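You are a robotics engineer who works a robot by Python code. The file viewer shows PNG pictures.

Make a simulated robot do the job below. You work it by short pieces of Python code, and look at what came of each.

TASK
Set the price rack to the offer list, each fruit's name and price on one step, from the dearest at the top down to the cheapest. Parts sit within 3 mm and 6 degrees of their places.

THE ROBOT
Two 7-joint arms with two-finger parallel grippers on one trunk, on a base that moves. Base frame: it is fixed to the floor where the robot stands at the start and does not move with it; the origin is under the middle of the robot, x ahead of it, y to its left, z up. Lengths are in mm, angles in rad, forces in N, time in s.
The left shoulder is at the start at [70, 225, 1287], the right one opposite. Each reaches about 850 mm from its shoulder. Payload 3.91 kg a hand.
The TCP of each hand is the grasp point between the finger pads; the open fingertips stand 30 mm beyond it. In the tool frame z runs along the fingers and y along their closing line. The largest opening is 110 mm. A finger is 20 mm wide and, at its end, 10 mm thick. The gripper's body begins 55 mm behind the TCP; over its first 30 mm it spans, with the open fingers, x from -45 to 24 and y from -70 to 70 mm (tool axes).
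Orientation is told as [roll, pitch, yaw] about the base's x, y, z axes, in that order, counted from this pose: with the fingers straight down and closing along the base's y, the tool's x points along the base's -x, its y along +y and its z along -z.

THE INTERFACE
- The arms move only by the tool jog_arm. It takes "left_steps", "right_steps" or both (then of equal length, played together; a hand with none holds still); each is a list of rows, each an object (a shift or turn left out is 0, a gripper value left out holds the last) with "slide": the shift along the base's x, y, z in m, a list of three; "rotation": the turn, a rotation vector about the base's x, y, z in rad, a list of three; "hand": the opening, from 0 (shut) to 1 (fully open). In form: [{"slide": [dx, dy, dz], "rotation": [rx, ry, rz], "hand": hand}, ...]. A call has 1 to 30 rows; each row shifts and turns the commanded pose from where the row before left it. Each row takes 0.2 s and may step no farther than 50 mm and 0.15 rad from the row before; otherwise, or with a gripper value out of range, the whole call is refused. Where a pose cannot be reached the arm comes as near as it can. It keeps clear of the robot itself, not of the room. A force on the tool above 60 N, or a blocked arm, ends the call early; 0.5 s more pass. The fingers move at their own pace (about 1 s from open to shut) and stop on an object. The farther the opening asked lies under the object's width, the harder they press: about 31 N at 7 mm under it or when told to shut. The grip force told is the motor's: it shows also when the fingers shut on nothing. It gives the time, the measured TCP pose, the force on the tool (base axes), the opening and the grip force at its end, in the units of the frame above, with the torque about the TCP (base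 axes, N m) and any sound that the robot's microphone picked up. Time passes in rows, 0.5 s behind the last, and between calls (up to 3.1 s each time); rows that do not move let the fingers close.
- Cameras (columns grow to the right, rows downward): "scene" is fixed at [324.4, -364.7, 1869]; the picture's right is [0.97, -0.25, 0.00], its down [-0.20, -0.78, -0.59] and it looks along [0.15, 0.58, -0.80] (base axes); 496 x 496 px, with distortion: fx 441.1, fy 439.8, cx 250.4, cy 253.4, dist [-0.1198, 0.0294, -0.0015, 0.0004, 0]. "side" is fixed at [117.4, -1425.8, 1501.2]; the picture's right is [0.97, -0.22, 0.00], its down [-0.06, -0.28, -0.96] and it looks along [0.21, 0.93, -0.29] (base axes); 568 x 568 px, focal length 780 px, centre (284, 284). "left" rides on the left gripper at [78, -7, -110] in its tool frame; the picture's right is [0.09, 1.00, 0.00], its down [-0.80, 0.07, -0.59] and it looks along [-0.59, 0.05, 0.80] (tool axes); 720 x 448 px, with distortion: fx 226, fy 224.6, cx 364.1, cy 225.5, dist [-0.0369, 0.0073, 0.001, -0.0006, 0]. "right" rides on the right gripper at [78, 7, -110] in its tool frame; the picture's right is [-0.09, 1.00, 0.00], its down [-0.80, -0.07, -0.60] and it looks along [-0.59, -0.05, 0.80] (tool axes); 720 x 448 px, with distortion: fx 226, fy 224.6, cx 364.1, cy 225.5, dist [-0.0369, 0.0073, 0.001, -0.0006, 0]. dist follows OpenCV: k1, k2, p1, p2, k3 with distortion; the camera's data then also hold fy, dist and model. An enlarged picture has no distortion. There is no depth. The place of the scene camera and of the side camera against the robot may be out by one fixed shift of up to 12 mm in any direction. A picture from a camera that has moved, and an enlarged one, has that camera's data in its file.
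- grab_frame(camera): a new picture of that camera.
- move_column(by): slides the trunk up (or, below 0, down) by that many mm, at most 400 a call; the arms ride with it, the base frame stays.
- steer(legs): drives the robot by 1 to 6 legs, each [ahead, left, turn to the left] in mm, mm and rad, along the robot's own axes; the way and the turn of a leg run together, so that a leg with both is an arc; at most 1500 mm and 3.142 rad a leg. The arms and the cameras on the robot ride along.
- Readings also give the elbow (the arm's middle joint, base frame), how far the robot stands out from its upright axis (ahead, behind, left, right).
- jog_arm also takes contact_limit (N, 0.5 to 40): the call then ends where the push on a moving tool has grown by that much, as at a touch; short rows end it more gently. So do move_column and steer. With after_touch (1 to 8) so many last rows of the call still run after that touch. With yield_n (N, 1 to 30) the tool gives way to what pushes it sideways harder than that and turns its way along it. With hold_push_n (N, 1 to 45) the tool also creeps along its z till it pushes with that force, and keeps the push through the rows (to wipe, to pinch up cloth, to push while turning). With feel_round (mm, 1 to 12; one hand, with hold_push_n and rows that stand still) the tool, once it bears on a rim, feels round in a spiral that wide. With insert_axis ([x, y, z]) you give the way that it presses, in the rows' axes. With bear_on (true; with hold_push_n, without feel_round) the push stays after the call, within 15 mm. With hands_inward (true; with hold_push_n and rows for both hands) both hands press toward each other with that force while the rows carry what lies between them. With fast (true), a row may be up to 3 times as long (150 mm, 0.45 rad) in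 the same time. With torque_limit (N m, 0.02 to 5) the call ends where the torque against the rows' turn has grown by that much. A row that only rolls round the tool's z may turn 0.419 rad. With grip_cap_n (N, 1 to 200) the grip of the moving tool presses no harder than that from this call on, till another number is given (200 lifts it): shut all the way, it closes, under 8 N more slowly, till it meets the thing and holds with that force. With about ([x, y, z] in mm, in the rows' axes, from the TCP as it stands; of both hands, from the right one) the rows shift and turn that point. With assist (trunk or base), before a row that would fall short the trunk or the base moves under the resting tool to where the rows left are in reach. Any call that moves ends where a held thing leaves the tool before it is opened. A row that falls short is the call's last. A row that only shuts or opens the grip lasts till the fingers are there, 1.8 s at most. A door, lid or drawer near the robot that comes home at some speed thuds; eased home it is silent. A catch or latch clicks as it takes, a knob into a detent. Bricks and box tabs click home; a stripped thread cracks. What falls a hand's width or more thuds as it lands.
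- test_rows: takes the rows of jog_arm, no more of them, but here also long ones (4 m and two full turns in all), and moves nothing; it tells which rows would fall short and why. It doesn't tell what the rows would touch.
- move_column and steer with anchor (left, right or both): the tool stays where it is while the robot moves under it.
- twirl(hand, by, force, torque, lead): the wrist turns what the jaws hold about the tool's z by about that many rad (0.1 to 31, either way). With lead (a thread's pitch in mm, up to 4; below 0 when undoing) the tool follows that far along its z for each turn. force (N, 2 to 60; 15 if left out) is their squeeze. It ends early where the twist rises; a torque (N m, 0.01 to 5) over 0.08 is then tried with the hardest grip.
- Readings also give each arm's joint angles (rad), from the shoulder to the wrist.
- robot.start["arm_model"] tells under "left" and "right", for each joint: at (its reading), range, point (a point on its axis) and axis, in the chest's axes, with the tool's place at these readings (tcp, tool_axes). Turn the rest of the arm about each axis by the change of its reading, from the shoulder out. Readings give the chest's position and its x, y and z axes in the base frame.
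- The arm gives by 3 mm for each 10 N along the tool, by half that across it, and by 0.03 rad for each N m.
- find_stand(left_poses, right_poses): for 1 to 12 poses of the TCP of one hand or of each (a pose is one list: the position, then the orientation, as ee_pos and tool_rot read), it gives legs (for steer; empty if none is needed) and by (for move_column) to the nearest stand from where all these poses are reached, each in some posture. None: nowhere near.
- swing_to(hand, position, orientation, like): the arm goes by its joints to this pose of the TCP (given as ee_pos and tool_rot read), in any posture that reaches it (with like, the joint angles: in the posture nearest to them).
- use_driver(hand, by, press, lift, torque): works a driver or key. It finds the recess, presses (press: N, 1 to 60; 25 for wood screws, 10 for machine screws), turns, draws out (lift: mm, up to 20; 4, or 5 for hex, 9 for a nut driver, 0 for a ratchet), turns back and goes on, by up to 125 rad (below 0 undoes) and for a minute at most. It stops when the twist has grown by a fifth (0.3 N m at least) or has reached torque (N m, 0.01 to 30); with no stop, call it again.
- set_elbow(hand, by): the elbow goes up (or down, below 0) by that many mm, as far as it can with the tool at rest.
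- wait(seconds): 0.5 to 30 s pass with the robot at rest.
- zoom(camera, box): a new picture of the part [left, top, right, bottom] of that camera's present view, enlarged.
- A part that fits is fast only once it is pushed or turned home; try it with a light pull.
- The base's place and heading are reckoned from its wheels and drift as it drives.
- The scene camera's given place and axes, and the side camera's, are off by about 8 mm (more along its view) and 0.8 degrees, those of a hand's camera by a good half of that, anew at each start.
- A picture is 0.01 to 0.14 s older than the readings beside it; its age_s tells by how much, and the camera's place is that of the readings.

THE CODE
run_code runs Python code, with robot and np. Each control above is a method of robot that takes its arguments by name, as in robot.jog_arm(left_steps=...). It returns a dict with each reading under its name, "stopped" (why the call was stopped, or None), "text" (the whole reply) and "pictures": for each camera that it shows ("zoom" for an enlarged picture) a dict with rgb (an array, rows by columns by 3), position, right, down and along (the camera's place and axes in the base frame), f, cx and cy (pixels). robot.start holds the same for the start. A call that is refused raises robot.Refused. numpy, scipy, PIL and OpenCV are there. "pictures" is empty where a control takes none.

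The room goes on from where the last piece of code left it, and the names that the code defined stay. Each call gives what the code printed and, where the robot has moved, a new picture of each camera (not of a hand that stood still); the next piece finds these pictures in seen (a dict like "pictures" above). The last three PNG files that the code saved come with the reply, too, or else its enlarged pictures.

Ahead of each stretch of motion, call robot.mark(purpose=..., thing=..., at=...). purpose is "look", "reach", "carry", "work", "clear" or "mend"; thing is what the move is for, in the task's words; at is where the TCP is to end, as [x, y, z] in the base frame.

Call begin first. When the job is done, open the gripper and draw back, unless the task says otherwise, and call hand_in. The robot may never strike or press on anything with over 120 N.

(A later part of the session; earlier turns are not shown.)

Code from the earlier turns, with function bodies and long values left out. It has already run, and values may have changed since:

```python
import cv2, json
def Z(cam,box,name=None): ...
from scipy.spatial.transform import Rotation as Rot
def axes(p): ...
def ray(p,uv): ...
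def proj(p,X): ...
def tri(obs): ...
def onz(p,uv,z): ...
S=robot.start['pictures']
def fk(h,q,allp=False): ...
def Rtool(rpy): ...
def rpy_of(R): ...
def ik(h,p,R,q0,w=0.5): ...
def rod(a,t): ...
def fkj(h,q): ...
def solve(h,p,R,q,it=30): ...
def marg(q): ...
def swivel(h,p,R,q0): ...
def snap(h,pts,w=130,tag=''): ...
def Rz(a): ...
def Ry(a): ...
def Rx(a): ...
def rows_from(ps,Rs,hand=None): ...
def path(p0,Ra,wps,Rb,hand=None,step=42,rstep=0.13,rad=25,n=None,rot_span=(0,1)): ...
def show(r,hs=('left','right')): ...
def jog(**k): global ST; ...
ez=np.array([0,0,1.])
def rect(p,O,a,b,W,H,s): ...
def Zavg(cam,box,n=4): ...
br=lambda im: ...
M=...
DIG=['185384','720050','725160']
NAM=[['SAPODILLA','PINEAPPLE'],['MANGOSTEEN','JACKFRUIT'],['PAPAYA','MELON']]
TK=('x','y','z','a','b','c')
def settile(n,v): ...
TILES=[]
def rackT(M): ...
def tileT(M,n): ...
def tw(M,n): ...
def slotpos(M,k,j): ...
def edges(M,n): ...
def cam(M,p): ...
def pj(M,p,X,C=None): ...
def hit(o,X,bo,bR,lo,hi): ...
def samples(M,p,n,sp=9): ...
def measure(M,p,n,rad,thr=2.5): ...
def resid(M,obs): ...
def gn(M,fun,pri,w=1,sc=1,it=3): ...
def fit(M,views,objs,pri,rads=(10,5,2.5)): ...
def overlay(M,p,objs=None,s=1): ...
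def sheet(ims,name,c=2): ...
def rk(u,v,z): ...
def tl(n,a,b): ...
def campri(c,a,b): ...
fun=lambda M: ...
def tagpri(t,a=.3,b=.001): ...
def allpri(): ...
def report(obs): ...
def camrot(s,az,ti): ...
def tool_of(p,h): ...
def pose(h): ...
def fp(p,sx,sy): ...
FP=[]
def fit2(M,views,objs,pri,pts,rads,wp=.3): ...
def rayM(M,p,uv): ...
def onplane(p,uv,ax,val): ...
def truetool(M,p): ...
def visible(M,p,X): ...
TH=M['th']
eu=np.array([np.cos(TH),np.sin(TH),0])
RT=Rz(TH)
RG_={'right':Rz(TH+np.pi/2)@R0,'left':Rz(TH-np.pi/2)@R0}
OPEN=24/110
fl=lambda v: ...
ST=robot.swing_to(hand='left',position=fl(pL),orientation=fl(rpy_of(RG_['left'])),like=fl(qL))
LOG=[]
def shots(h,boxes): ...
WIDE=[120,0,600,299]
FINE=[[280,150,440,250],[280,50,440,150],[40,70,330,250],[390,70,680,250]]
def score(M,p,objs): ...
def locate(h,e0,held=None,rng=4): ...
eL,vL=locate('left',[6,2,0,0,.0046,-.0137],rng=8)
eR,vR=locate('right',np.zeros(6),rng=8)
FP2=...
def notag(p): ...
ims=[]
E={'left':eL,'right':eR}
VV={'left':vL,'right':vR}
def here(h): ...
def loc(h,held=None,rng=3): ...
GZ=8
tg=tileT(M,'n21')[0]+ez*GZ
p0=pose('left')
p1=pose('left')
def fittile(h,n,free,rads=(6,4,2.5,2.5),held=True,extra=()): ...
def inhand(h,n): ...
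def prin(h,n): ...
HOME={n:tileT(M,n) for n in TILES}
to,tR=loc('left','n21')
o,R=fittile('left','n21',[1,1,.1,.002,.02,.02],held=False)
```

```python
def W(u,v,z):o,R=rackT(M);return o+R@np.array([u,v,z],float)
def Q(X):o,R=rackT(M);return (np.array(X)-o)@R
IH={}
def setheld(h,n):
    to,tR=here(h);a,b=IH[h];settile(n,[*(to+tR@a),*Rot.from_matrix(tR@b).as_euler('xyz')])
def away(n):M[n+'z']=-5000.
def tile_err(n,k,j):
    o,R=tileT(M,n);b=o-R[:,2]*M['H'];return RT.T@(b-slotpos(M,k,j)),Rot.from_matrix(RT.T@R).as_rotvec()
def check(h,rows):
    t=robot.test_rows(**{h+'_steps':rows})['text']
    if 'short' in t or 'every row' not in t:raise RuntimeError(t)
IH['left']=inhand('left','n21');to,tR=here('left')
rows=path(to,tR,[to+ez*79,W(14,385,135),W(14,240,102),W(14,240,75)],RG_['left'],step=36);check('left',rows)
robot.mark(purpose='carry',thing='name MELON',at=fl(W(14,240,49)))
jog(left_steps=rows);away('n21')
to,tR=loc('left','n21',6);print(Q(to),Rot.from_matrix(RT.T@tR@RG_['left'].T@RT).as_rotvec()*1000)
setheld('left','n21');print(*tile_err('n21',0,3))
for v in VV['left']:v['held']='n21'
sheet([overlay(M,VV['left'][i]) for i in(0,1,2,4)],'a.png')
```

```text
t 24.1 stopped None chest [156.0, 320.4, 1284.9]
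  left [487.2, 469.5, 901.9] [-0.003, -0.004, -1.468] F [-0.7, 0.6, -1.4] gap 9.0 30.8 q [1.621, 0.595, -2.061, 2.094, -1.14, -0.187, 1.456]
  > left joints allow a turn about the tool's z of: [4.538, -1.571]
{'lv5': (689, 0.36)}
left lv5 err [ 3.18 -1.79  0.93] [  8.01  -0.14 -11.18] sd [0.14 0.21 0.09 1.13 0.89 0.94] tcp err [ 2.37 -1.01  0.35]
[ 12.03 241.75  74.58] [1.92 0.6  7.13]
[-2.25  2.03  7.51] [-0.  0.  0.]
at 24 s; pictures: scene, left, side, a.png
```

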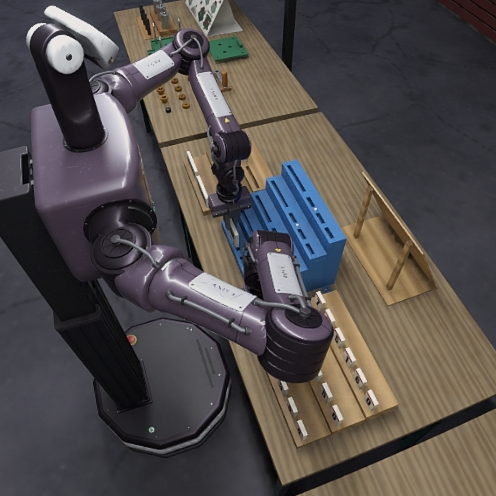

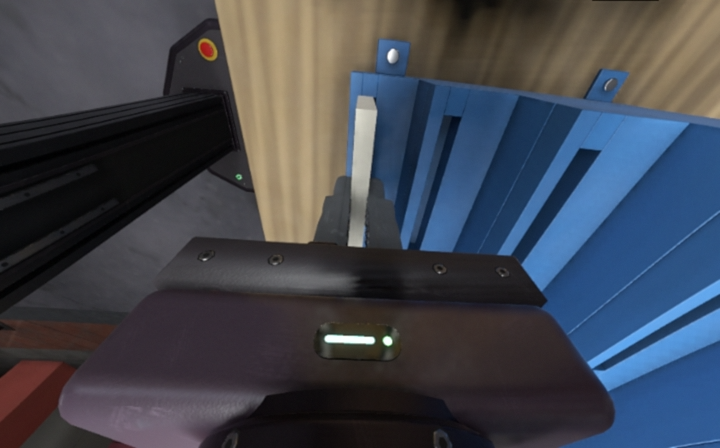

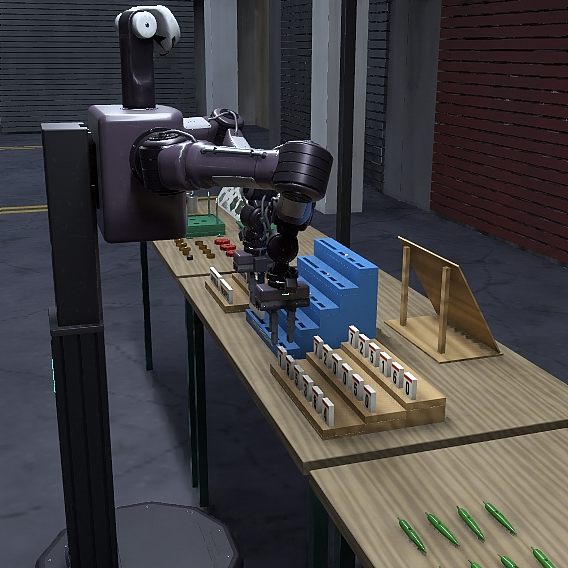

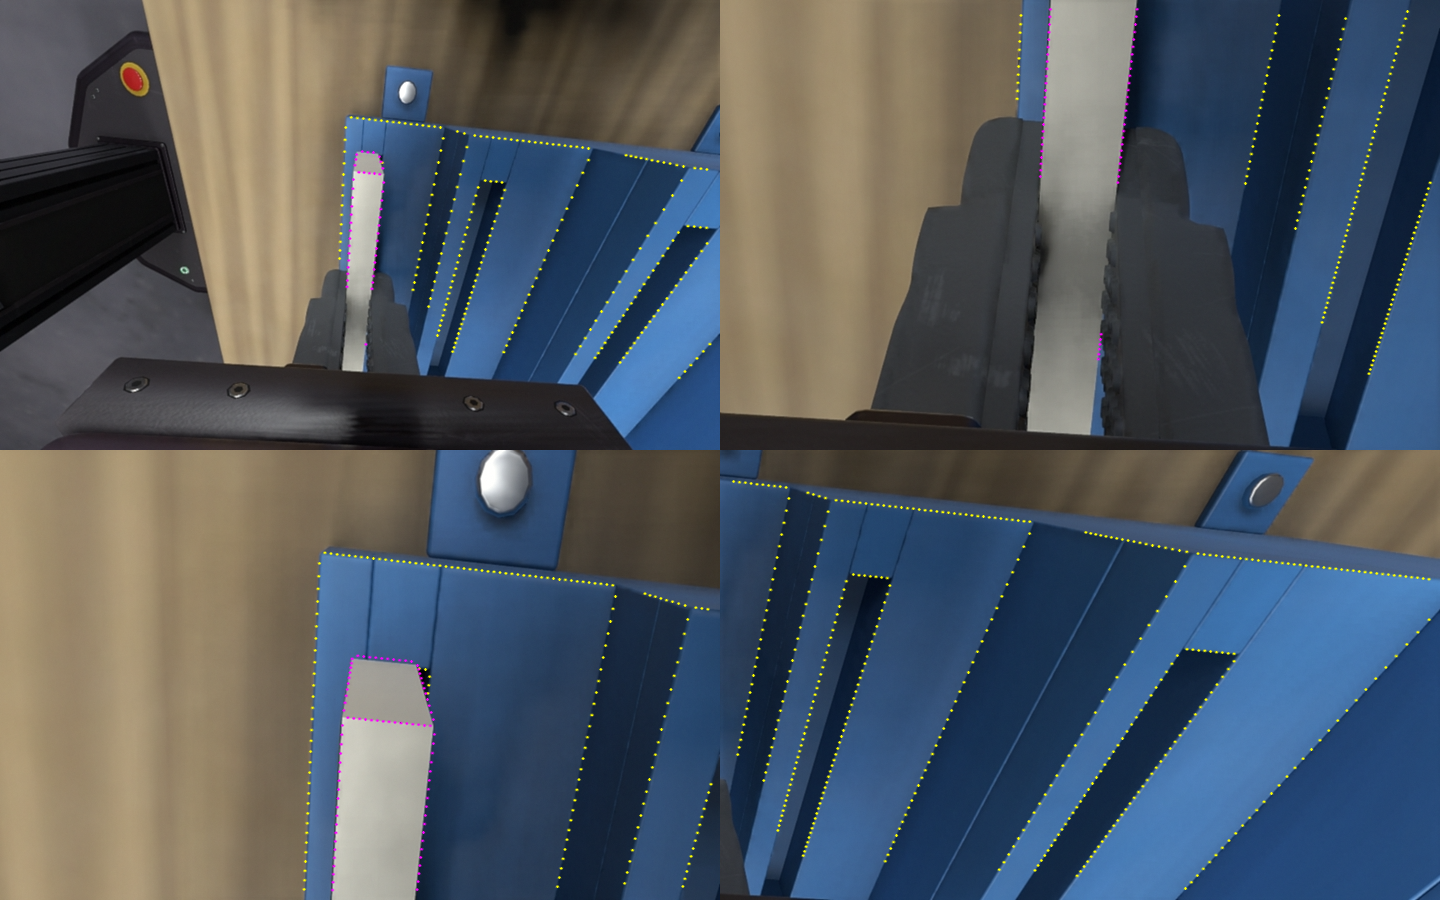

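```python
def fixedview(c,X,w=84):
    u,v=proj(S[c],X)[0];p=Z(c,[int(u-w/2),int(v-w/2),int(u+w/2),int(v+w/2)]);p['cam']=c;return p
fs=[fixedview('scene',W(14,240,35)),fixedview('side',W(14,240,35),96)]
for v in fs:v['held']='n21'
M2=dict(M);pri={'n21'+k:(M['n21'+k],s) for k,s in zip(TK,[2,2,2,.01,.01,.01])};pri['H']=(57,5);M2['H']=57
obs,sd=fit(M2,VV['left'][1:3]+fs[:1],['n21'],pri,(5,4,2.5,2.5));report(obs);print({k:(round(M2[k]-M[k],4),round(float(sd[k]),4)) for k in pri})
sheet([overlay(M2,v) for v in fs],'a.png')
```

```text
{'lv5': (92, 0.52), 'scene': (66, 0.38)}
{'n21x': (0.0677, 0.0485), 'n21y': (-0.1247, 0.0626), 'n21z': (-1.1615, 0.4463), 'n21a': (0.0039, 0.0019), 'n21b': (0.0016, 0.0017), 'n21c': (0.0027, 0.0011), 'H': (-6.0973, 0.7092)}
at 24 s; pictures: a.png
```

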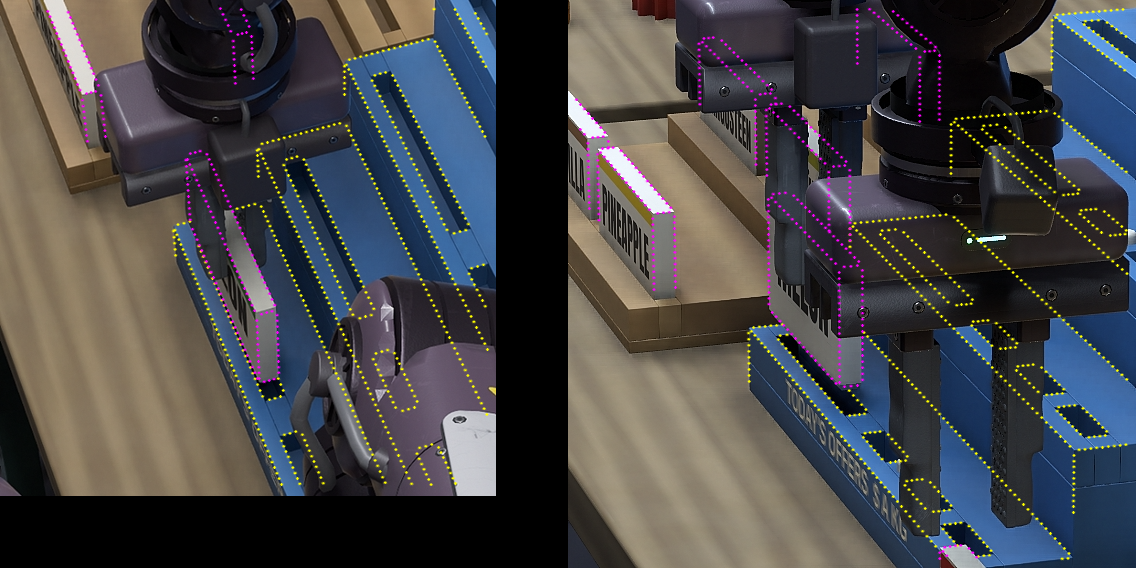

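```python
M.update(D=48,Hs=45,L=310,su=14,sw=11,c0=31,c1=83,c2=143,c3=240,ld=37,ln=111,t=10.08,wd=36.05,wn=110.05,H=56)
def refine(h,n):
    vs=VV[h];tag=vs[0]['tag'];setheld(h,n)
    pri={f'{tag}_{k}':(M[f'{tag}_{k}'],5 if k<3 else .01) for k in range(6)}
    obs,sd=fit(M,vs,['rack']+[t for t in TILES if t!=n],pri,(2.5,2));report(obs);E[h]=np.array([M[k] for k in pri]);setheld(h,n)
refine('left','n21')
M2=dict(M);pri={'n21'+k:(M['n21'+k],s) for k,s in zip(TK,[2,2,2,.01,.01,.01])};pri['H']=(56,5)
obs,sd=fit(M2,VV['left'][1:3]+fs,['n21'],pri,(3,2.5,2));report(obs);print({k:(round(M2[k]-M[k],4),round(float(sd[k]),4)) for k in pri})
a,b=tile_err('n21',0,3);print(a,b*1000)
fittile('left','n21',[1,1,.2,.004,.01,.01]);prin('left','n21');a,b=tile_err('n21',0,3);print(a,b*1000)
```

```text
{'lv5': (653, 0.37)}
{'lv5': (102, 0.51), 'scene': (63, 0.38), 'side': (45, 0.42)}
{'n21x': (-0.0581, 0.0387), 'n21y': (0.1101, 0.0455), 'n21z': (0.4562, 0.2905), 'n21a': (-0.001, 0.0013), 'n21b': (0.0013, 0.0014), 'n21c': (0.0011, 0.0008), 'H': (0.1638, 0.3847)}
[-2.27  2.13 11.52] [-2.62  1.31  4.01]
{'lv5': (123, 0.19)}
n21 sd [0.05 0.04 0.19 1.03 1.67 1.36]
in hand (u,v,z) [-0.21  0.46 -6.96] [-4.98  0.57 -0.14]
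[-2.24  2.17 11.63] [-3.02  1.39  7.05]
at 24 s; pictures: none, as the robot has not moved
```

```python
M['n21c']-=.0015;IH['left']=inhand('left','n21');M['dep']=16
def goal(h,k,j,z):
    a,b=IH[h];Rg=RT@b.T;return slotpos(M,k,j)+ez*(z+M['H'])-Rg@a,Rg
def locate(h,e0,held=None,rng=4):
    tag,vs=shots(h,[WIDE]+FINE);VV[h]=vs
    for k in range(6):M[f'{tag}_{k}']=float(e0[k])
    for v in vs:v['held']=held
    objs=['rack']+[n for n in TILES if n!=held];upd=lambda:setheld(h,held) if held else None
    upd();f=score(M,vs[0],objs);g=np.arange(-rng,rng+.1,1.);d=max(([a,b,c] for a in g for b in g for c in(-3,-1.5,0,1.5,3)),key=lambda d:f(np.array(d)))
    for k in range(3):M[f'{tag}_{k}']+=d[k]
    pri={f'{tag}_{k}':(M[f'{tag}_{k}'],4 if k<3 else .006) for k in range(6)}
    for v,rads in((vs[:1],(5,3)),(vs,(4,)),(vs,(2.5,2))):upd();obs,sd=fit(M,v,objs,pri,rads)
    upd();r=np.abs(np.concatenate(resid(M,obs)));e=np.array([M[k] for k in pri])
    print(' ',tag,len(r),'px %.2f'%np.median(r),'err',e[:3],e[3:]*1000,'sd',np.array([sd[k] for k in pri])*[1,1,1,1e3,1e3,1e3])
    if np.median(r)>.6 or len(r)<150:raise RuntimeError('poor fit')
    return e,vs
def perr(n,k,j):
    a,b=tile_err(n,k,j);print('  bottom',a,'lean',b*1000);return a,b
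g,Rg=goal('left',0,3,2.5);jog(left_steps=path(*here('left'),[g],Rg,n=2))
loc('left','n21');perr('n21',0,3)
sheet([overlay(M,VV['left'][2])],'a.png',1)
```

```text
t 25.0 stopped None chest [156.0, 320.4, 1284.9]
  left [488.7, 467.1, 895.5] [-0.003, -0.003, -1.48] F [-0.3, 0.0, -1.0] gap 9.0 31.3 q [1.604, 0.581, -2.068, 2.072, -1.127, -0.199, 1.436]
  > left joints allow a turn about the tool's z of: [4.538, -1.571]
  lv6 631 px 0.53 err [ 4.2  -3.96  2.03] [25.2  -1.63 -8.23] sd [0.16 0.21 0.08 1.17 0.95 1.06]
  bottom [-0.82 -0.83  3.18] lean [15.4   0.8  -2.95]
at 25 s; pictures: scene, left, side, a.png
```

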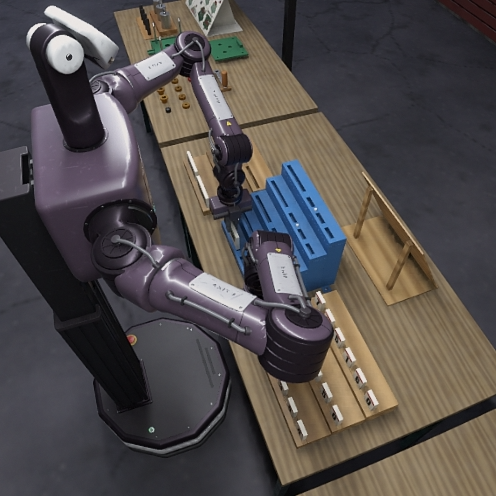

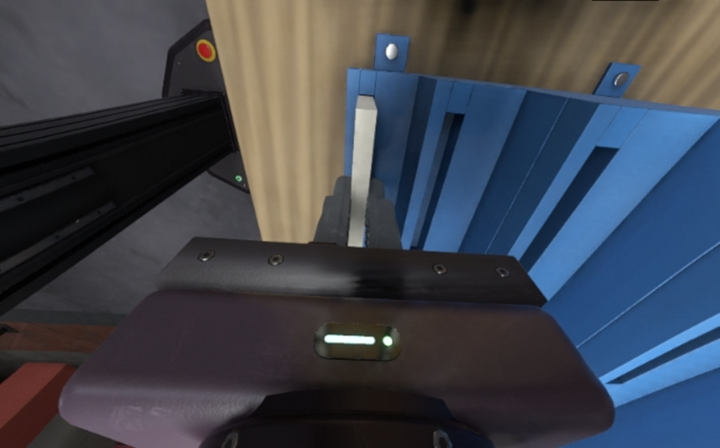

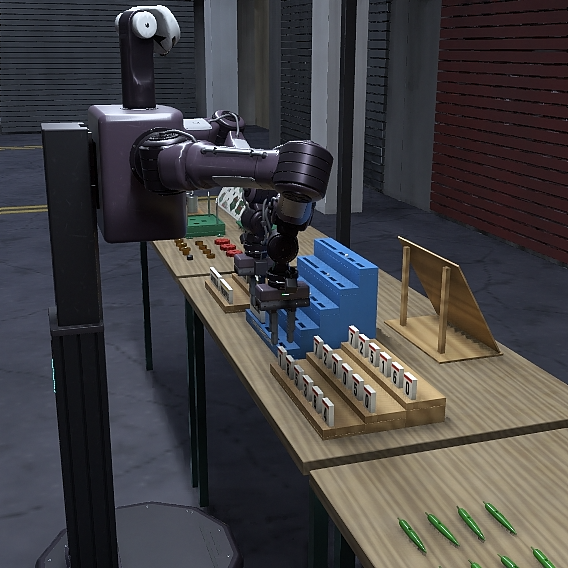

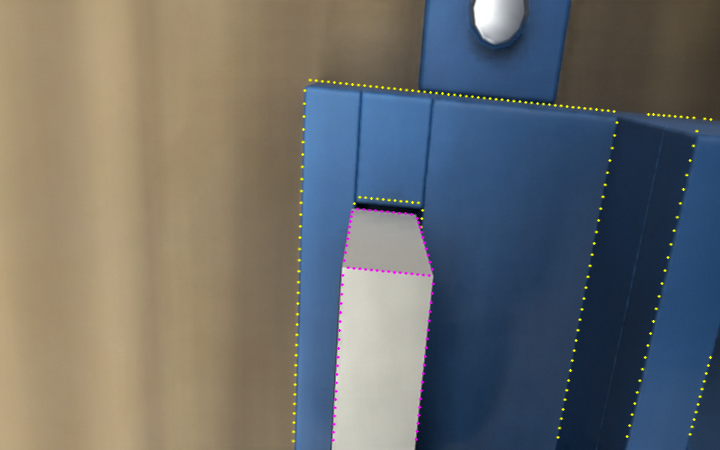

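```python
_samples=samples if '_samples' not in globals() else _samples
def samples(M,p,n,sp=9):
    s=_samples(M,p,n,sp)
    if s is None or 'tcp' not in p:return s
    c=cam(M,p)[0];ok=np.ones(len(s[0]),bool)
    if n=='rack':
        o,R=rackT(M);q=(c-o)@R;e=s[0]%22;k=s[0]//22
        if M['L']-4<q[1]<M['L']+25:ok&=~np.isin(e,(3,5))
        if -25<q[1]<4:ok&=~np.isin(e,(2,4))
        ok&=~((np.abs(q[0]-k*48+3)<7)&np.isin(e,(0,4,5)));ok&=~((np.abs(q[0]-(k+1)*48+3)<7)&(e==1))
    return tuple(x[ok] for x in s) if ok.any() else None
def byedge(obs):
    for o,r in zip(obs,resid(M,obs)):
        print(o['n'],round(o['p']['f']),{(int(e//22),int(e%22)):(round(float(np.median(r[o['ei']==e])),1),int((o['ei']==e).sum())) for e in np.unique(o['ei'])})
E['left']=np.array([3.2,-1.5,.9,.005,0,-.012])
loc('left','n21');perr('n21',0,3)
byedge([o for p in VV['left'] for o in [measure(M,p,'rack',2.5)] if o])
fs=[fixedview('scene',W(14,240,35)),fixedview('side',W(14,240,35),96)]
for v in fs:v['held']='n21'
sheet([overlay(M,VV['left'][2]),overlay(M,VV['left'][4]),overlay(M,fs[0],s=3)[900:1350,450:1170],overlay(M,fs[1],s=3)[900:1350,450:1170]],'a.png')
```

```text
lv7 524 px 0.40 err [ 4.6  -3.3   1.17] [  5.66  -0.94 -10.23] sd [0.14 0.43 0.11 2.38 0.84 1.22]
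  bottom [-0.94 -3.62  3.7 ] lean [-4.    3.18 -4.99]
rack 322 {(0, 0): (0.0, 10), (0, 1): (0.5, 12), (0, 18): (0.9, 1), (0, 19): (-0.2, 1), (0, 21): (0.8, 1), (1, 0): (-0.0, 12), (1, 1): (0.2, 16), (1, 18): (0.4, 18), (1, 19): (0.3, 20), (2, 0): (0.2, 12), (2, 1): (-0.1, 2), (2, 18): (-0.2, 15), (2, 19): (0.4, 11)}
rack 1002 {(0, 0): (-0.8, 7), (0, 1): (0.3, 15), (1, 0): (-1.9, 18), (1, 18): (0.5, 39), (1, 19): (-0.9, 22)}
rack 968 {(0, 0): (-0.5, 22), (0, 1): (1.3, 20), (0, 18): (1.1, 3), (0, 19): (-0.6, 4), (1, 0): (-1.0, 17), (1, 18): (0.4, 8)}
rack 530 {(0, 1): (0.6, 19), (1, 0): (-0.5, 19), (1, 1): (0.3, 26), (1, 18): (0.4, 30), (1, 19): (-0.0, 32), (2, 0): (-0.1, 20), (2, 1): (-0.4, 18), (2, 18): (-0.4, 26), (2, 19): (0.2, 27), (2, 21): (-0.1, 1)}
at 25 s; pictures: a.png
```

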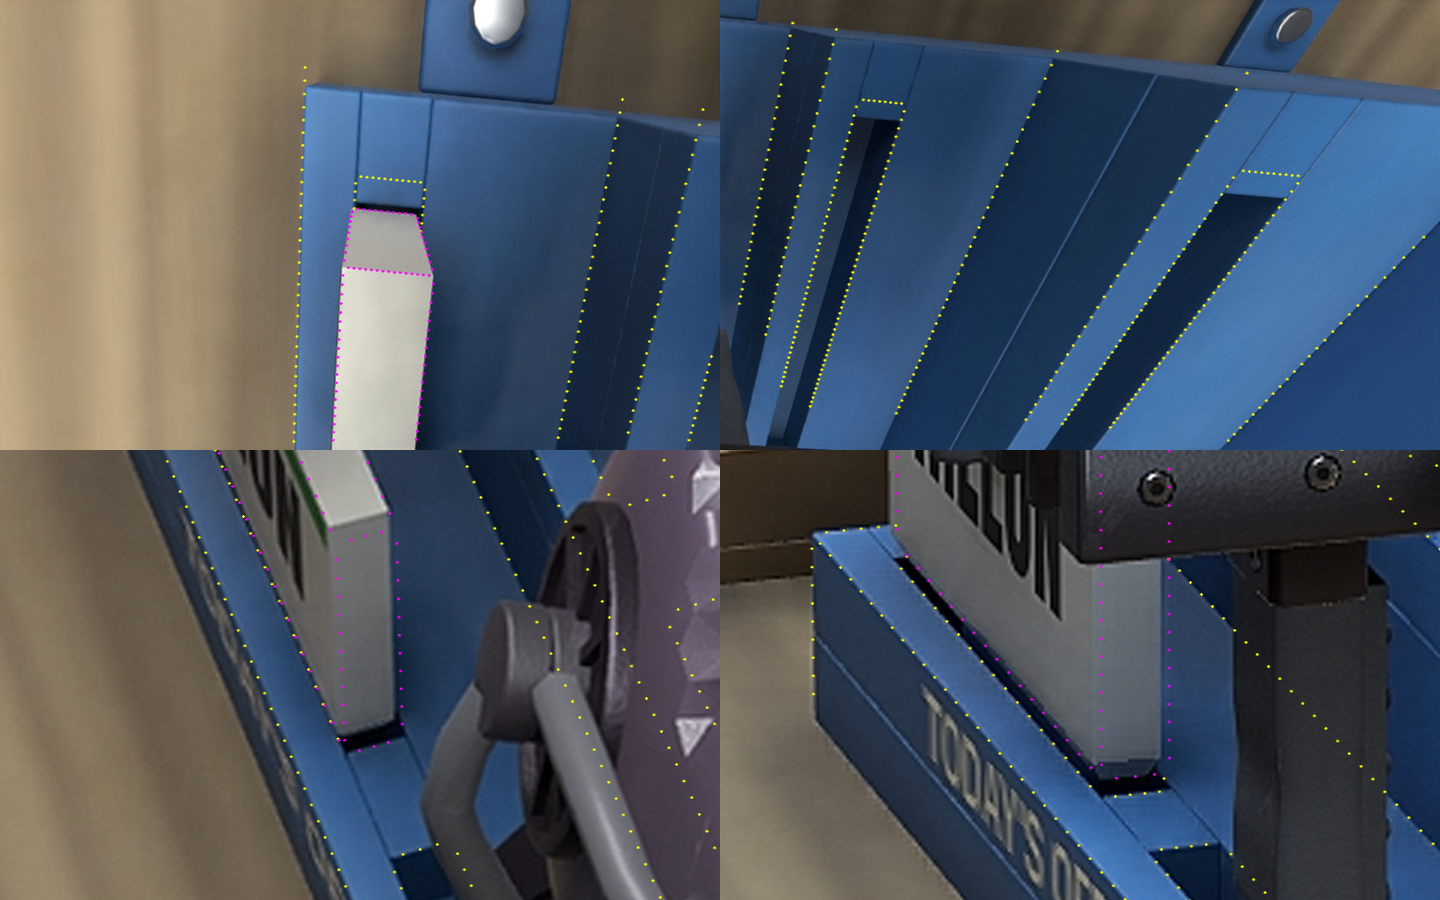

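```python
def score(M,ps,objs):
    D=[]
    for p in ps:
        if 'G' not in p:
            im=cv2.GaussianBlur(p['rgb'].astype(np.float32),(0,0),1.5);p['G']=(cv2.Sobel(im,-1,1,0)/8,cv2.Sobel(im,-1,0,1)/8)
        X=[];N=[];K=[]
        for n in objs:
            s=samples(M,p,n,5)
            if s:
                E_=edges(M,n);d=E_[s[0],1]-E_[s[0],0];X.append(E_[s[0],0]+d*s[1][:,None]);N.append(np.c_[-s[3][:,1],s[3][:,0]]);K.append(np.abs(d@RT).argmax(1)==1)
        if X:D.append((p,np.concatenate(X),np.concatenate(N),np.concatenate(K),cam(M,p)))
    K=np.concatenate([d[3] for d in D]);w=np.where(K,1/max(K.sum(),5),1/max((~K).sum(),5))
    def f(d):
        out=[]
        for p,X,N,_,C in D:
            H,W_=p['rgb'].shape[:2];uv=np.rint(pj(M,p,X-d,C)).astype(int);u=np.clip(uv[:,0],0,W_-1);v=np.clip(uv[:,1],0,H-1)
            out.append(np.minimum(np.linalg.norm(p['G'][0][v,u]*N[:,:1]+p['G'][1][v,u]*N[:,1:],axis=1),20))
        return np.concatenate(out)@w
    return f
def locate(h,e0,held=None,rng=4):
    tag,vs=shots(h,[WIDE]+FINE);VV[h]=vs
    for k in range(6):M[f'{tag}_{k}']=float(e0[k])
    for v in vs:v['held']=held
    objs=['rack']+[n for n in TILES if n!=held];upd=lambda:setheld(h,held) if held else None
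    upd();f=score(M,[vs[0],vs[3],vs[4]],objs);g=np.arange(-rng,rng+.1,1.);d=max(([a,b,c] for a in g for b in g for c in range(-3,4)),key=lambda d:f(np.array(d)))
    for k in range(3):M[f'{tag}_{k}']+=d[k]
    pri={f'{tag}_{k}':(M[f'{tag}_{k}'],4 if k<3 else .004) for k in range(6)}
    for v,rads in((vs[:1],(4,)),([vs[0],vs[3],vs[4]],(5,3)),(vs,(4,)),(vs,(2.5,2))):upd();obs,sd=fit(M,v,objs,pri,rads)
    upd();r=np.abs(np.concatenate(resid(M,obs)));e=np.array([M[k] for k in pri])
    nx=sum(int((np.abs((edges(M,o['n'])[o['ei'],1]-edges(M,o['n'])[o['ei'],0])@RT).argmax(1)==0).sum()) for o in obs)
    print(' ',tag,len(r),nx,'px %.2f'%np.median(r),'err',e[:3],e[3:]*1000,'sd',np.array([sd[k] for k in pri])*[1,1,1,1e3,1e3,1e3])
    if np.median(r)>.6 or len(r)<150 or nx<8:raise RuntimeError('poor fit')
    return e,vs
E['left']=np.array([3.2,-1.5,.9,.005,0,-.012])
loc('left','n21',5);perr('n21',0,3)
sheet([overlay(M,VV['left'][2]),overlay(M,VV['left'][4]),overlay(M,fs[0],s=3)[900:1350,450:1170],overlay(M,fs[1],s=3)[900:1350,450:1170]],'a.png')
```

```text
lv8 515 24 px 0.34 err [4.28 0.23 1.1 ] [  5.58  -1.5  -10.72] sd [0.13 0.26 0.1  1.5  0.87 1.18]
  bottom [-0.9  -0.1   3.64] lean [-4.12  2.63 -5.48]
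at 25 s; pictures: a.png
```

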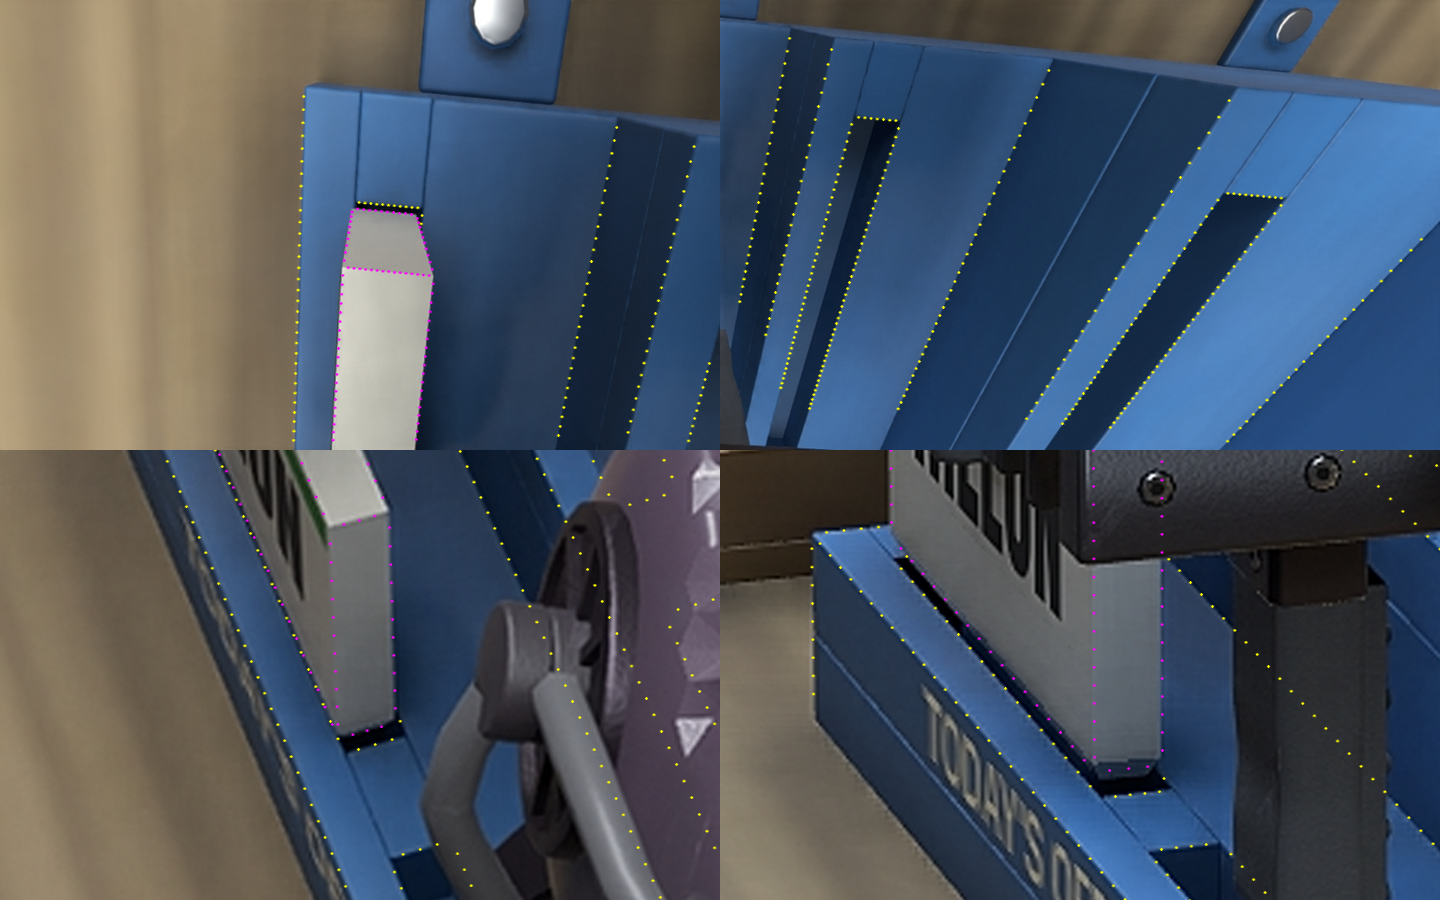

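```python
to,tR=here('left');Rg=Rot.from_rotvec(RT@[.002,-.001,.002]).as_matrix()@tR
ps=[to,to+eu*1.0-ez*1]+[to+eu*1.0-ez*z for z in(4,8,12,16,19,21,23)]
jog(left_steps=rows_from(ps,[tR]+[Rg]*8),contact_limit=5);print(ST['left_torque'])
loc('left','n21',3);perr('n21',0,3)
fs=[fixedview('scene',W(14,240,35)),fixedview('side',W(14,240,35),96)]
sheet([overlay(M,v) for v in fs],'a.png')
```

```text
t 27.1 stopped stopped in row 8 (left hand): the force on the tool changed by as much as was asked; the commanded pose now lies on the row's line, as far along as the tool got chest [156.1, 320.5, 1284.8]
  left [490.2, 468.1, 877.9] [0.0, 0.0, -1.477] F [-0.4, -0.2, 0.5] gap 9.0 31.3 q [1.564, 0.565, -2.086, 2.033, -1.101, -0.232, 1.415]
  > left joints allow a turn about the tool's z of: [4.538, -1.745]
  > stopped in row 8 (left hand): the force on the tool changed by as much as was asked; the commanded pose now lies on the row's line, as far along as the tool got
[0.04, 0.01, 0.01]
  lv9 456 26 px 0.45 err [3.87 0.38 0.36] [  6.88   1.08 -11.16] sd [0.11 0.21 0.07 1.38 0.79 1.13]
  bottom [  0.47   0.39 -13.9 ] lean [ 0.24 -0.26 -1.48]
at 27 s; pictures: scene, left, side, a.png
```

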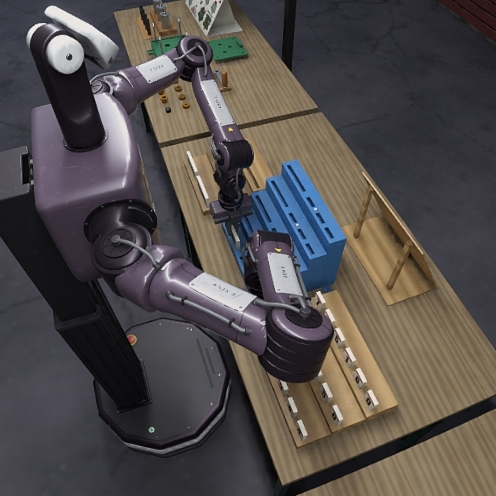

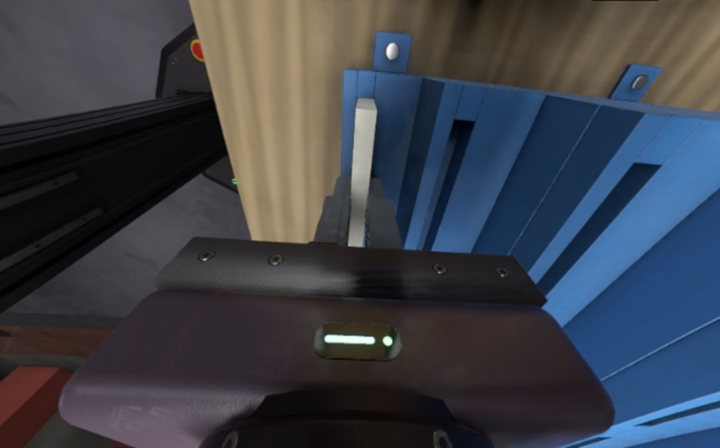

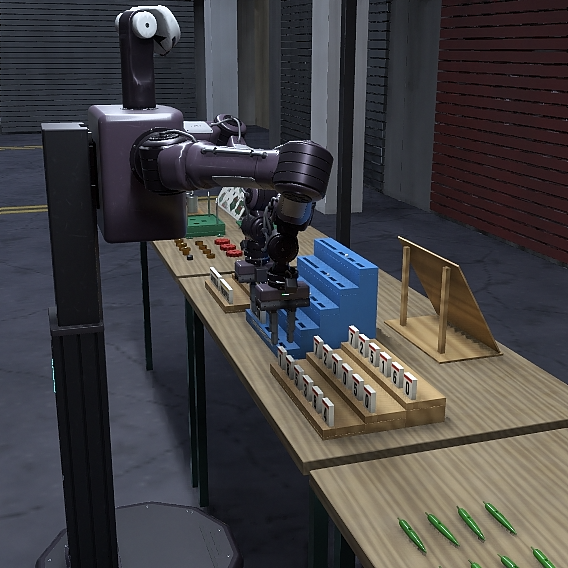

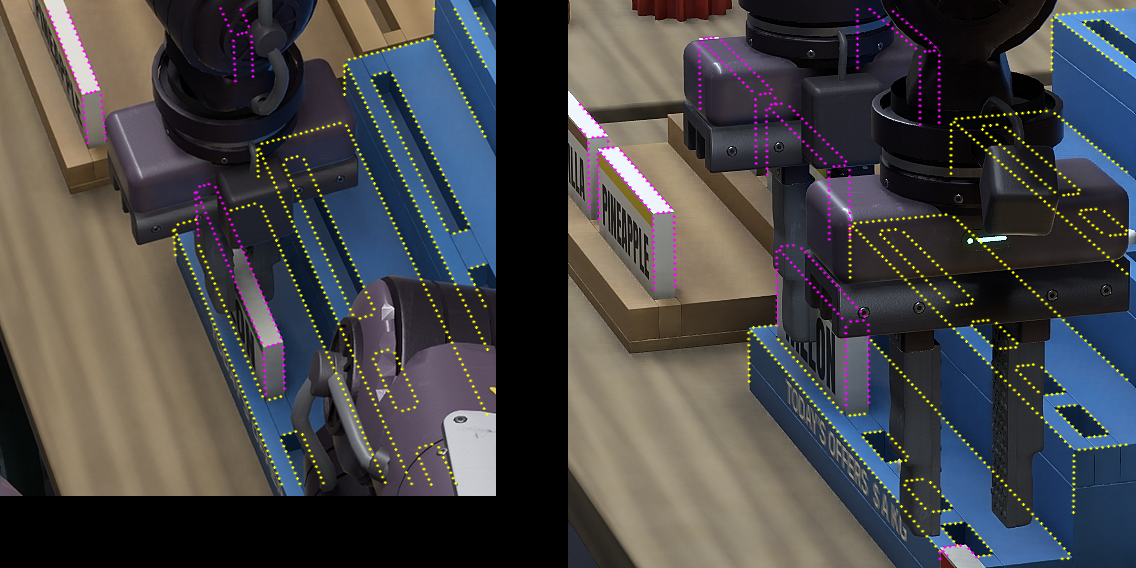

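```python
def boxpts(lo,hi,s=12):
    g=np.stack(np.meshgrid(*[np.linspace(a,b,max(2,int((b-a)/s)+2)) for a,b in zip(lo,hi)],indexing='ij'),-1).reshape(-1,3)
    return g[((g==lo)|(g==hi)).any(1)]
def handpts(h,held):
    s=1 if h=='right' else -1;g=5 if held else 12.5
    B=[((g,-10,-30),(g+11,10,0)),((-g-11,-10,-30),(-g,10,0)),((g,-10,-6),(g+18,10,55)),((-g-18,-10,-6),(-g,10,55)),((-72,-25,55),(72,46,125)),((-25,-100,85),(25,-40,150))]
    Pp=np.concatenate([boxpts(a,b) for a,b in B])*[1,s,1]
    if held:w=tw(M,held)/2;Pp=np.r_[Pp,boxpts((-5,-w,-66),(5,w,-8),8)]
    return Pp
def obstacles(skip):
    B=[((48*k,0,-30),(240,310,45*k)) for k in range(5)]+[((48*k+9,108,45*k),(48*k+19,118,45*k+8)) for k in range(5)]
    for i in range(3):B+=[((-41+85*i,-386,-30),(215,-44,-8+15*i)),((-41+85*i,372,-30),(215,638,-8+15*i))]
    for n in TILES:
        if n not in skip:q=Q(tileT(M,n)[0]);w=tw(M,n)/2;B.append((q-[5,w,58],q+[5,w,0]))
    return np.array(B,float)
def clearance(h,p0,rows,held,skip):
    ps=Q(p0+np.cumsum([[0,0,0]]+[r['slide'] for r in rows],0)*1000);ps=np.concatenate([np.linspace(a,b,5,endpoint=False) for a,b in zip(ps,ps[1:])])
    ps=ps[(np.linalg.norm((ps-ps[0])[:,:2],axis=1)>1)&(np.linalg.norm((ps-ps[-1])[:,:2],axis=1)>1)]
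    Hp=handpts(h,held);B=obstacles(skip);best=1e9;lo=Hp.min(0);hi=Hp.max(0)
    for p in ps:
        b=B[((B[:,0]<p+hi+30)&(B[:,1]>p+lo-30)).all(1)]
        if len(b):X=(p+Hp)[:,None];best=min(best,np.linalg.norm(np.maximum(0,np.maximum(b[:,0]-X,X-b[:,1])),axis=2).min())
    return best
def route(h,p0,Ra,p1,Rb,held,ups,downs,need=13,skip=()):
    C=[];a,b=Q(p0),Q(p1);r_,t_=(b,a) if held else (a,b);side=(-45 if h=='right' else (390 if held else 350))
    for up in ups:
        for dn_ in downs:
            A=a+[0,0,up];B=b+[0,0,dn_];Rk,Tr=(B,A) if held else (A,B);f=(side-Rk[1])/(Tr[1]-Rk[1]);m=Rk+(Tr-Rk)*f
            for via in([],[[(m[0]+Rk[0])/2,side,max(m[2],Rk[2]-10)]],[[Rk[0],side,max(m[2],Rk[2])]]):
                w=[A]+via+[B,b];C.append((np.linalg.norm(np.diff([a]+w,axis=0),axis=1).sum()+25*len(via),w))
    for l,w in sorted(C,key=lambda c:c[0]):
        rows=path(p0,Ra,[W(*x) for x in w],Rb,step=36);c=clearance(h,p0,rows,held,(held,)+tuple(skip))
        if c>=need:print('  route',np.round(w).tolist(),len(rows),'clear %.0f'%c);check(h,rows);return rows
    raise RuntimeError('no route')
def label(n):return 'name '+NAM[int(n[1])][int(n[2])] if n[0]=='n' else 'price digit '+DIG[int(n[1])][int(n[2])]
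PLACED={};GR={h:RG_[h] for h in RG_};GO={'left':.2,'right':0.};ET={'left':np.array([6.5,.4,0,.0025,-.0015,-.013]),'right':eR.copy()}
def release(h,n,k,j):
    robot.mark(purpose='clear',thing=label(n),at=fl(here(h)[0]+ez*45))
    jog(**{h+'_steps':[{'hand':OPEN}]});PLACED[n]=(k,j);settile(n,[*(slotpos(M,k,j)+ez*42),0,0,TH])
    if ST[h+'_finger_gap']<20:raise RuntimeError('not open')
def gonext(h,n,bias=(0,0,0)):
    to,tR=here(h);tg=tileT(M,n)[0]+ez*45
    rows=route(h,to,tR,tg+RT@np.array(bias,float),GR[h],None,(55,70,90),(12,30,60,100))
    robot.mark(purpose='reach',thing=label(n),at=fl(tg-ez*37));jog(**{h+'_steps':rows});E[h]=ET[h].copy()
    if ST['stopped']:raise RuntimeError('stopped')
def pick(h,n):
    to,tR=loc(h,None,5);ET[h]=E[h].copy();tg=tileT(M,n)[0]+ez*GZ+eu*GO[h];d=RT.T@(to-tg);print('  hover off',d)
    if np.abs(d[:2]).max()>7:raise RuntimeError('far off')
    robot.mark(purpose='reach',thing=label(n),at=fl(tg))
    jog(**{h+'_steps':rows_from([to,tg+ez*28,tg+ez*14,tg+ez*4,tg,tg],[tR]+[GR[h]]*5)+[{'hand':0.}]})
    if ST['stopped'] or not 7<ST[h+'_finger_gap']<11:raise RuntimeError('grasp')
    IH[h]=(GR[h].T@(tileT(M,n)[0]-tg),GR[h].T@RT);to,tR=loc(h,n,3);print('  grasp off',RT.T@(to-tg),Rot.from_matrix(RT.T@tR@GR[h].T@RT).as_rotvec()*1000)
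    settile(n,[*HOME[n][0],0,0,TH]);fittile(h,n,[1,.5,.1,.002,.015,.02],held=False);IH[h]=inhand(h,n);prin(h,n)
release('left','n21',0,3);gonext('left','n20',(-2,2,0))
pick('right','d00')
sheet([overlay(M,v) for v in VV['right'][1:3]],'a.png')
```

```text
t 27.9 stopped None chest [156.0, 320.5, 1284.9]
  left [490.6, 468.9, 878.1] [0.0, 0.002, -1.477] F [-0.1, 0.3, -0.8] gap 23.9 0.1 q [1.562, 0.567, -2.087, 2.03, -1.1, -0.232, 1.412]
  > left joints allow a turn about the tool's z of: [4.538, -1.745]
  route [[15.0, 240.0, 104.0], [148.0, 572.0, 121.0], [148.0, 572.0, 109.0]] 14 clear 14
t 31.5 stopped None chest [155.5, 321.8, 1284.1]
  left [594.4, 810.2, 937.9] [-0.001, -0.005, -1.479] F [-0.5, 0.8, 0.0] gap 23.9 0.0 q [1.822, 1.107, -2.21, 1.442, -1.171, 0.166, 0.333]
  > left joints allow a turn about the tool's z of: [3.316, -2.793]
  rv10 603 83 px 0.15 err [-0.19  0.35 -0.65] [ 0.51  1.98 -0.15] sd [0.09 0.13 0.09 0.82 0.55 0.25]
  hover off [-0.2   2.38 38.06]
t 33.7 stopped None chest [155.4, 321.7, 1284.1]
  right [484.4, 150.7, 871.9] [0.0, -0.003, 1.651] F [0.6, -0.2, 0.7] gap 9.0 30.8 q [1.587, 0.895, -2.197, 2.183, -1.037, -0.333, 1.204]
  > right joints allow a turn about the tool's z of: [1.745, -4.189]
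  rv11 432 40 px 0.12 err [ 0.12  1.38 -0.36] [ 0.49  1.73 -1.84] sd [0.18 0.13 0.15 1.11 1.59 0.26]
  grasp off [-0.25  0.2  -0.69] [ 3.53  1.71 -3.25]
{'rv11': (58, 0.2)}
d00 sd [0.05 0.07 0.09 1.8  2.9  2.86]
in hand (u,v,z) [-0.09 -0.31 -7.29] [-3.65 -5.9  -7.5 ]
at 34 s; pictures: scene, right, left, side, a.png
```

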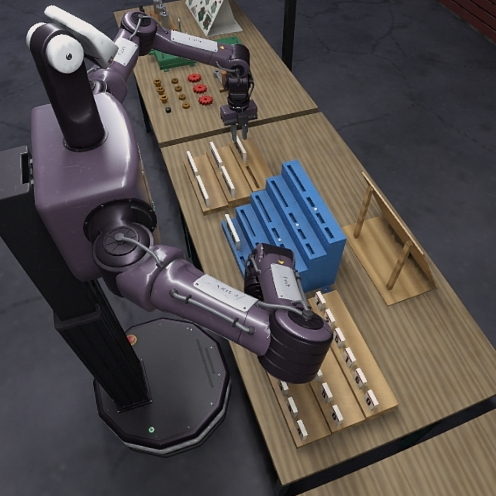

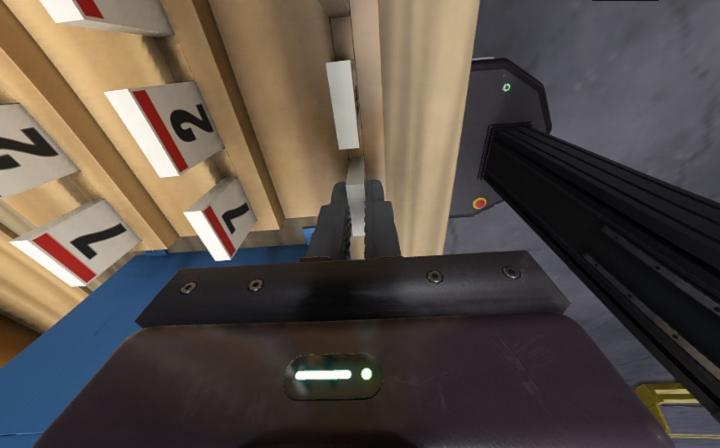

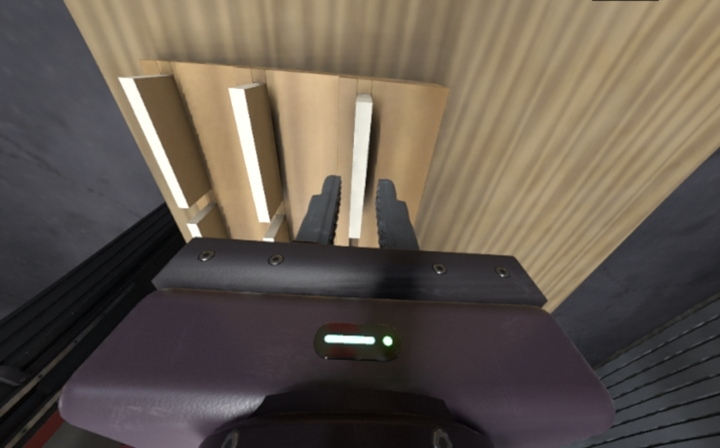

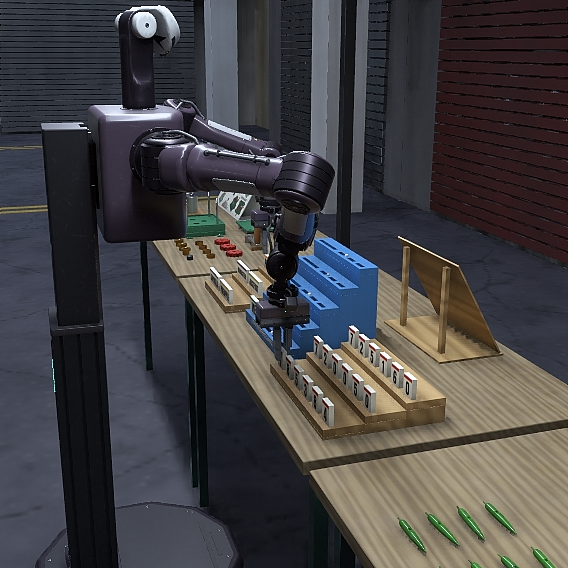

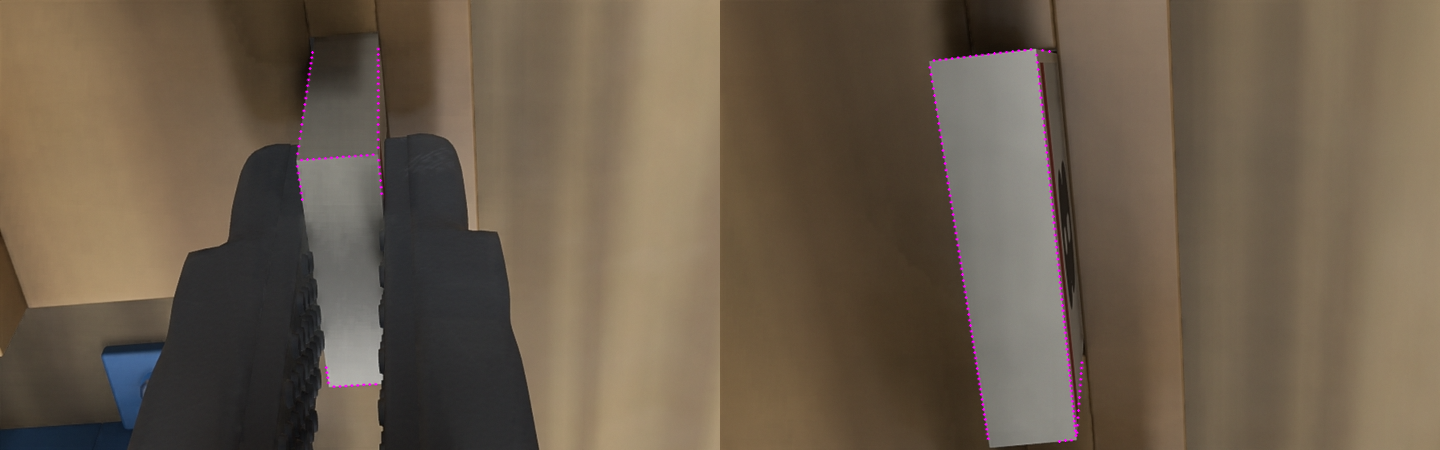

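```python
def locate(h,e0,held=None,rng=4):
    tag,vs=shots(h,[WIDE]+FINE);VV[h]=vs
    for k in range(6):M[f'{tag}_{k}']=float(e0[k])
    for v in vs:v['held']=held
    objs=['rack']+[n for n in TILES if n!=held and n not in PLACED];upd=lambda:setheld(h,held) if held else None
    upd();f=score(M,[vs[0],vs[3],vs[4]],objs);g=np.arange(-rng,rng+.1,1.);d=max(([a,b,c] for a in g for b in g for c in range(-3,4)),key=lambda d:f(np.array(d)))
    for k in range(3):M[f'{tag}_{k}']+=d[k]
    pri={f'{tag}_{k}':(M[f'{tag}_{k}'],4 if k<3 else .004) for k in range(6)}
    for v,rads in((vs[:1],(4,)),([vs[0],vs[3],vs[4]],(5,3)),(vs,(4,)),(vs,(2.5,2))):upd();obs,sd=fit(M,v,objs,pri,rads)
    upd();r=np.abs(np.concatenate(resid(M,obs)));e=np.array([M[k] for k in pri])
    nx=sum(int((np.abs((edges(M,o['n'])[o['ei'],1]-edges(M,o['n'])[o['ei'],0])@RT).argmax(1)==0).sum()) for o in obs)
    print(' ',tag,len(r),nx,'px %.2f'%np.median(r),'err',e[:3],e[3:]*1000,'sd',np.array([sd[k] for k in pri])[:3])
    if np.median(r)>.6 or len(r)<100 or nx<8:raise RuntimeError('poor fit')
    return e,vs
def show(r,hs=('left','right')):
    for h in hs:print('t',r['clock'],h,r[h+'_ee_pos'],'F',r[h+'_ft_force'],'gap',r[h+'_finger_gap'],r[h+'_gripper_force'],'marg %.2f'%marg(np.array(r[h+'_joint angles'])),'chest z',r['chest position'][2])
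    known=('clock','left','right','trunk','robot x','stands','chest')
    for l in r['text'].split('\n'):
        if l and not l.startswith(known):print('  >',l[:110])
ER={'left':np.array([3.9,0,.7,.006,0,-.011]),'right':E['right'].copy()}
def carry(h,n,k,j,bias=(0,0,0)):
    to,tR=here(h);g,Rg=goal(h,k,j,9)
    rows=route(h,to,tR,g+RT@np.array(bias,float),Rg,n,(50,70,90,110,140,180),(12,25,45),need=10)
    robot.mark(purpose='carry',thing=label(n),at=fl(g-ez*23));jog(**{h+'_steps':rows})
    if ST['stopped'] or not 7<ST[h+'_finger_gap']<11:raise RuntimeError('carry')
    E[h]=ER[h].copy();loc(h,n,5);ER[h]=E[h].copy();perr(n,k,j)
    fittile(h,n,[.5,.5,.15,.004,.006,.005],rads=(4,2.5,2));IH[h]=inhand(h,n);prin(h,n);perr(n,k,j)
def views(h,n):
    X=tileT(M,n)[0]-ez*30;fs=[fixedview('scene',X),fixedview('side',X,96)]
    for v in fs:v['held']=n
    sheet([overlay(M,VV[h][0]),overlay(M,VV[h][1]),overlay(M,fs[0],[n])[23:473],overlay(M,fs[1],[n],2)[343:793,208:928]],'a.png')
carry('right','d00',0,2);views('right','d00')
```

```text
route [[-20.0, -75.0, 92.0], [14.0, 143.0, 97.0], [14.0, 143.0, 72.0]] 11 clear 10
t 36.2 right [501.4, 369.9, 901.8] F [1.0, -0.1, -0.4] gap 9.0 30.6 marg 0.26 chest z 1282.7
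  rv12 1008 79 px 0.28 err [ 1.58 -0.73 -0.96] [ 0.15  2.39 -0.05] sd [0.11 0.16 0.05]
  bottom [ 2.35 -1.33  8.8 ] lean [-3.32  0.06  5.11]
{'rv12': (94, 0.19)}
d00 sd [0.04 0.08 0.13 1.62 1.19 2.27]
in hand (u,v,z) [-0.07 -0.26 -7.32] [ 0.15 -4.54 -7.48]
  bottom [ 2.29 -1.08  8.76] lean [0.47 1.44 5.12]
at 36 s; pictures: scene, right, side, a.png
```

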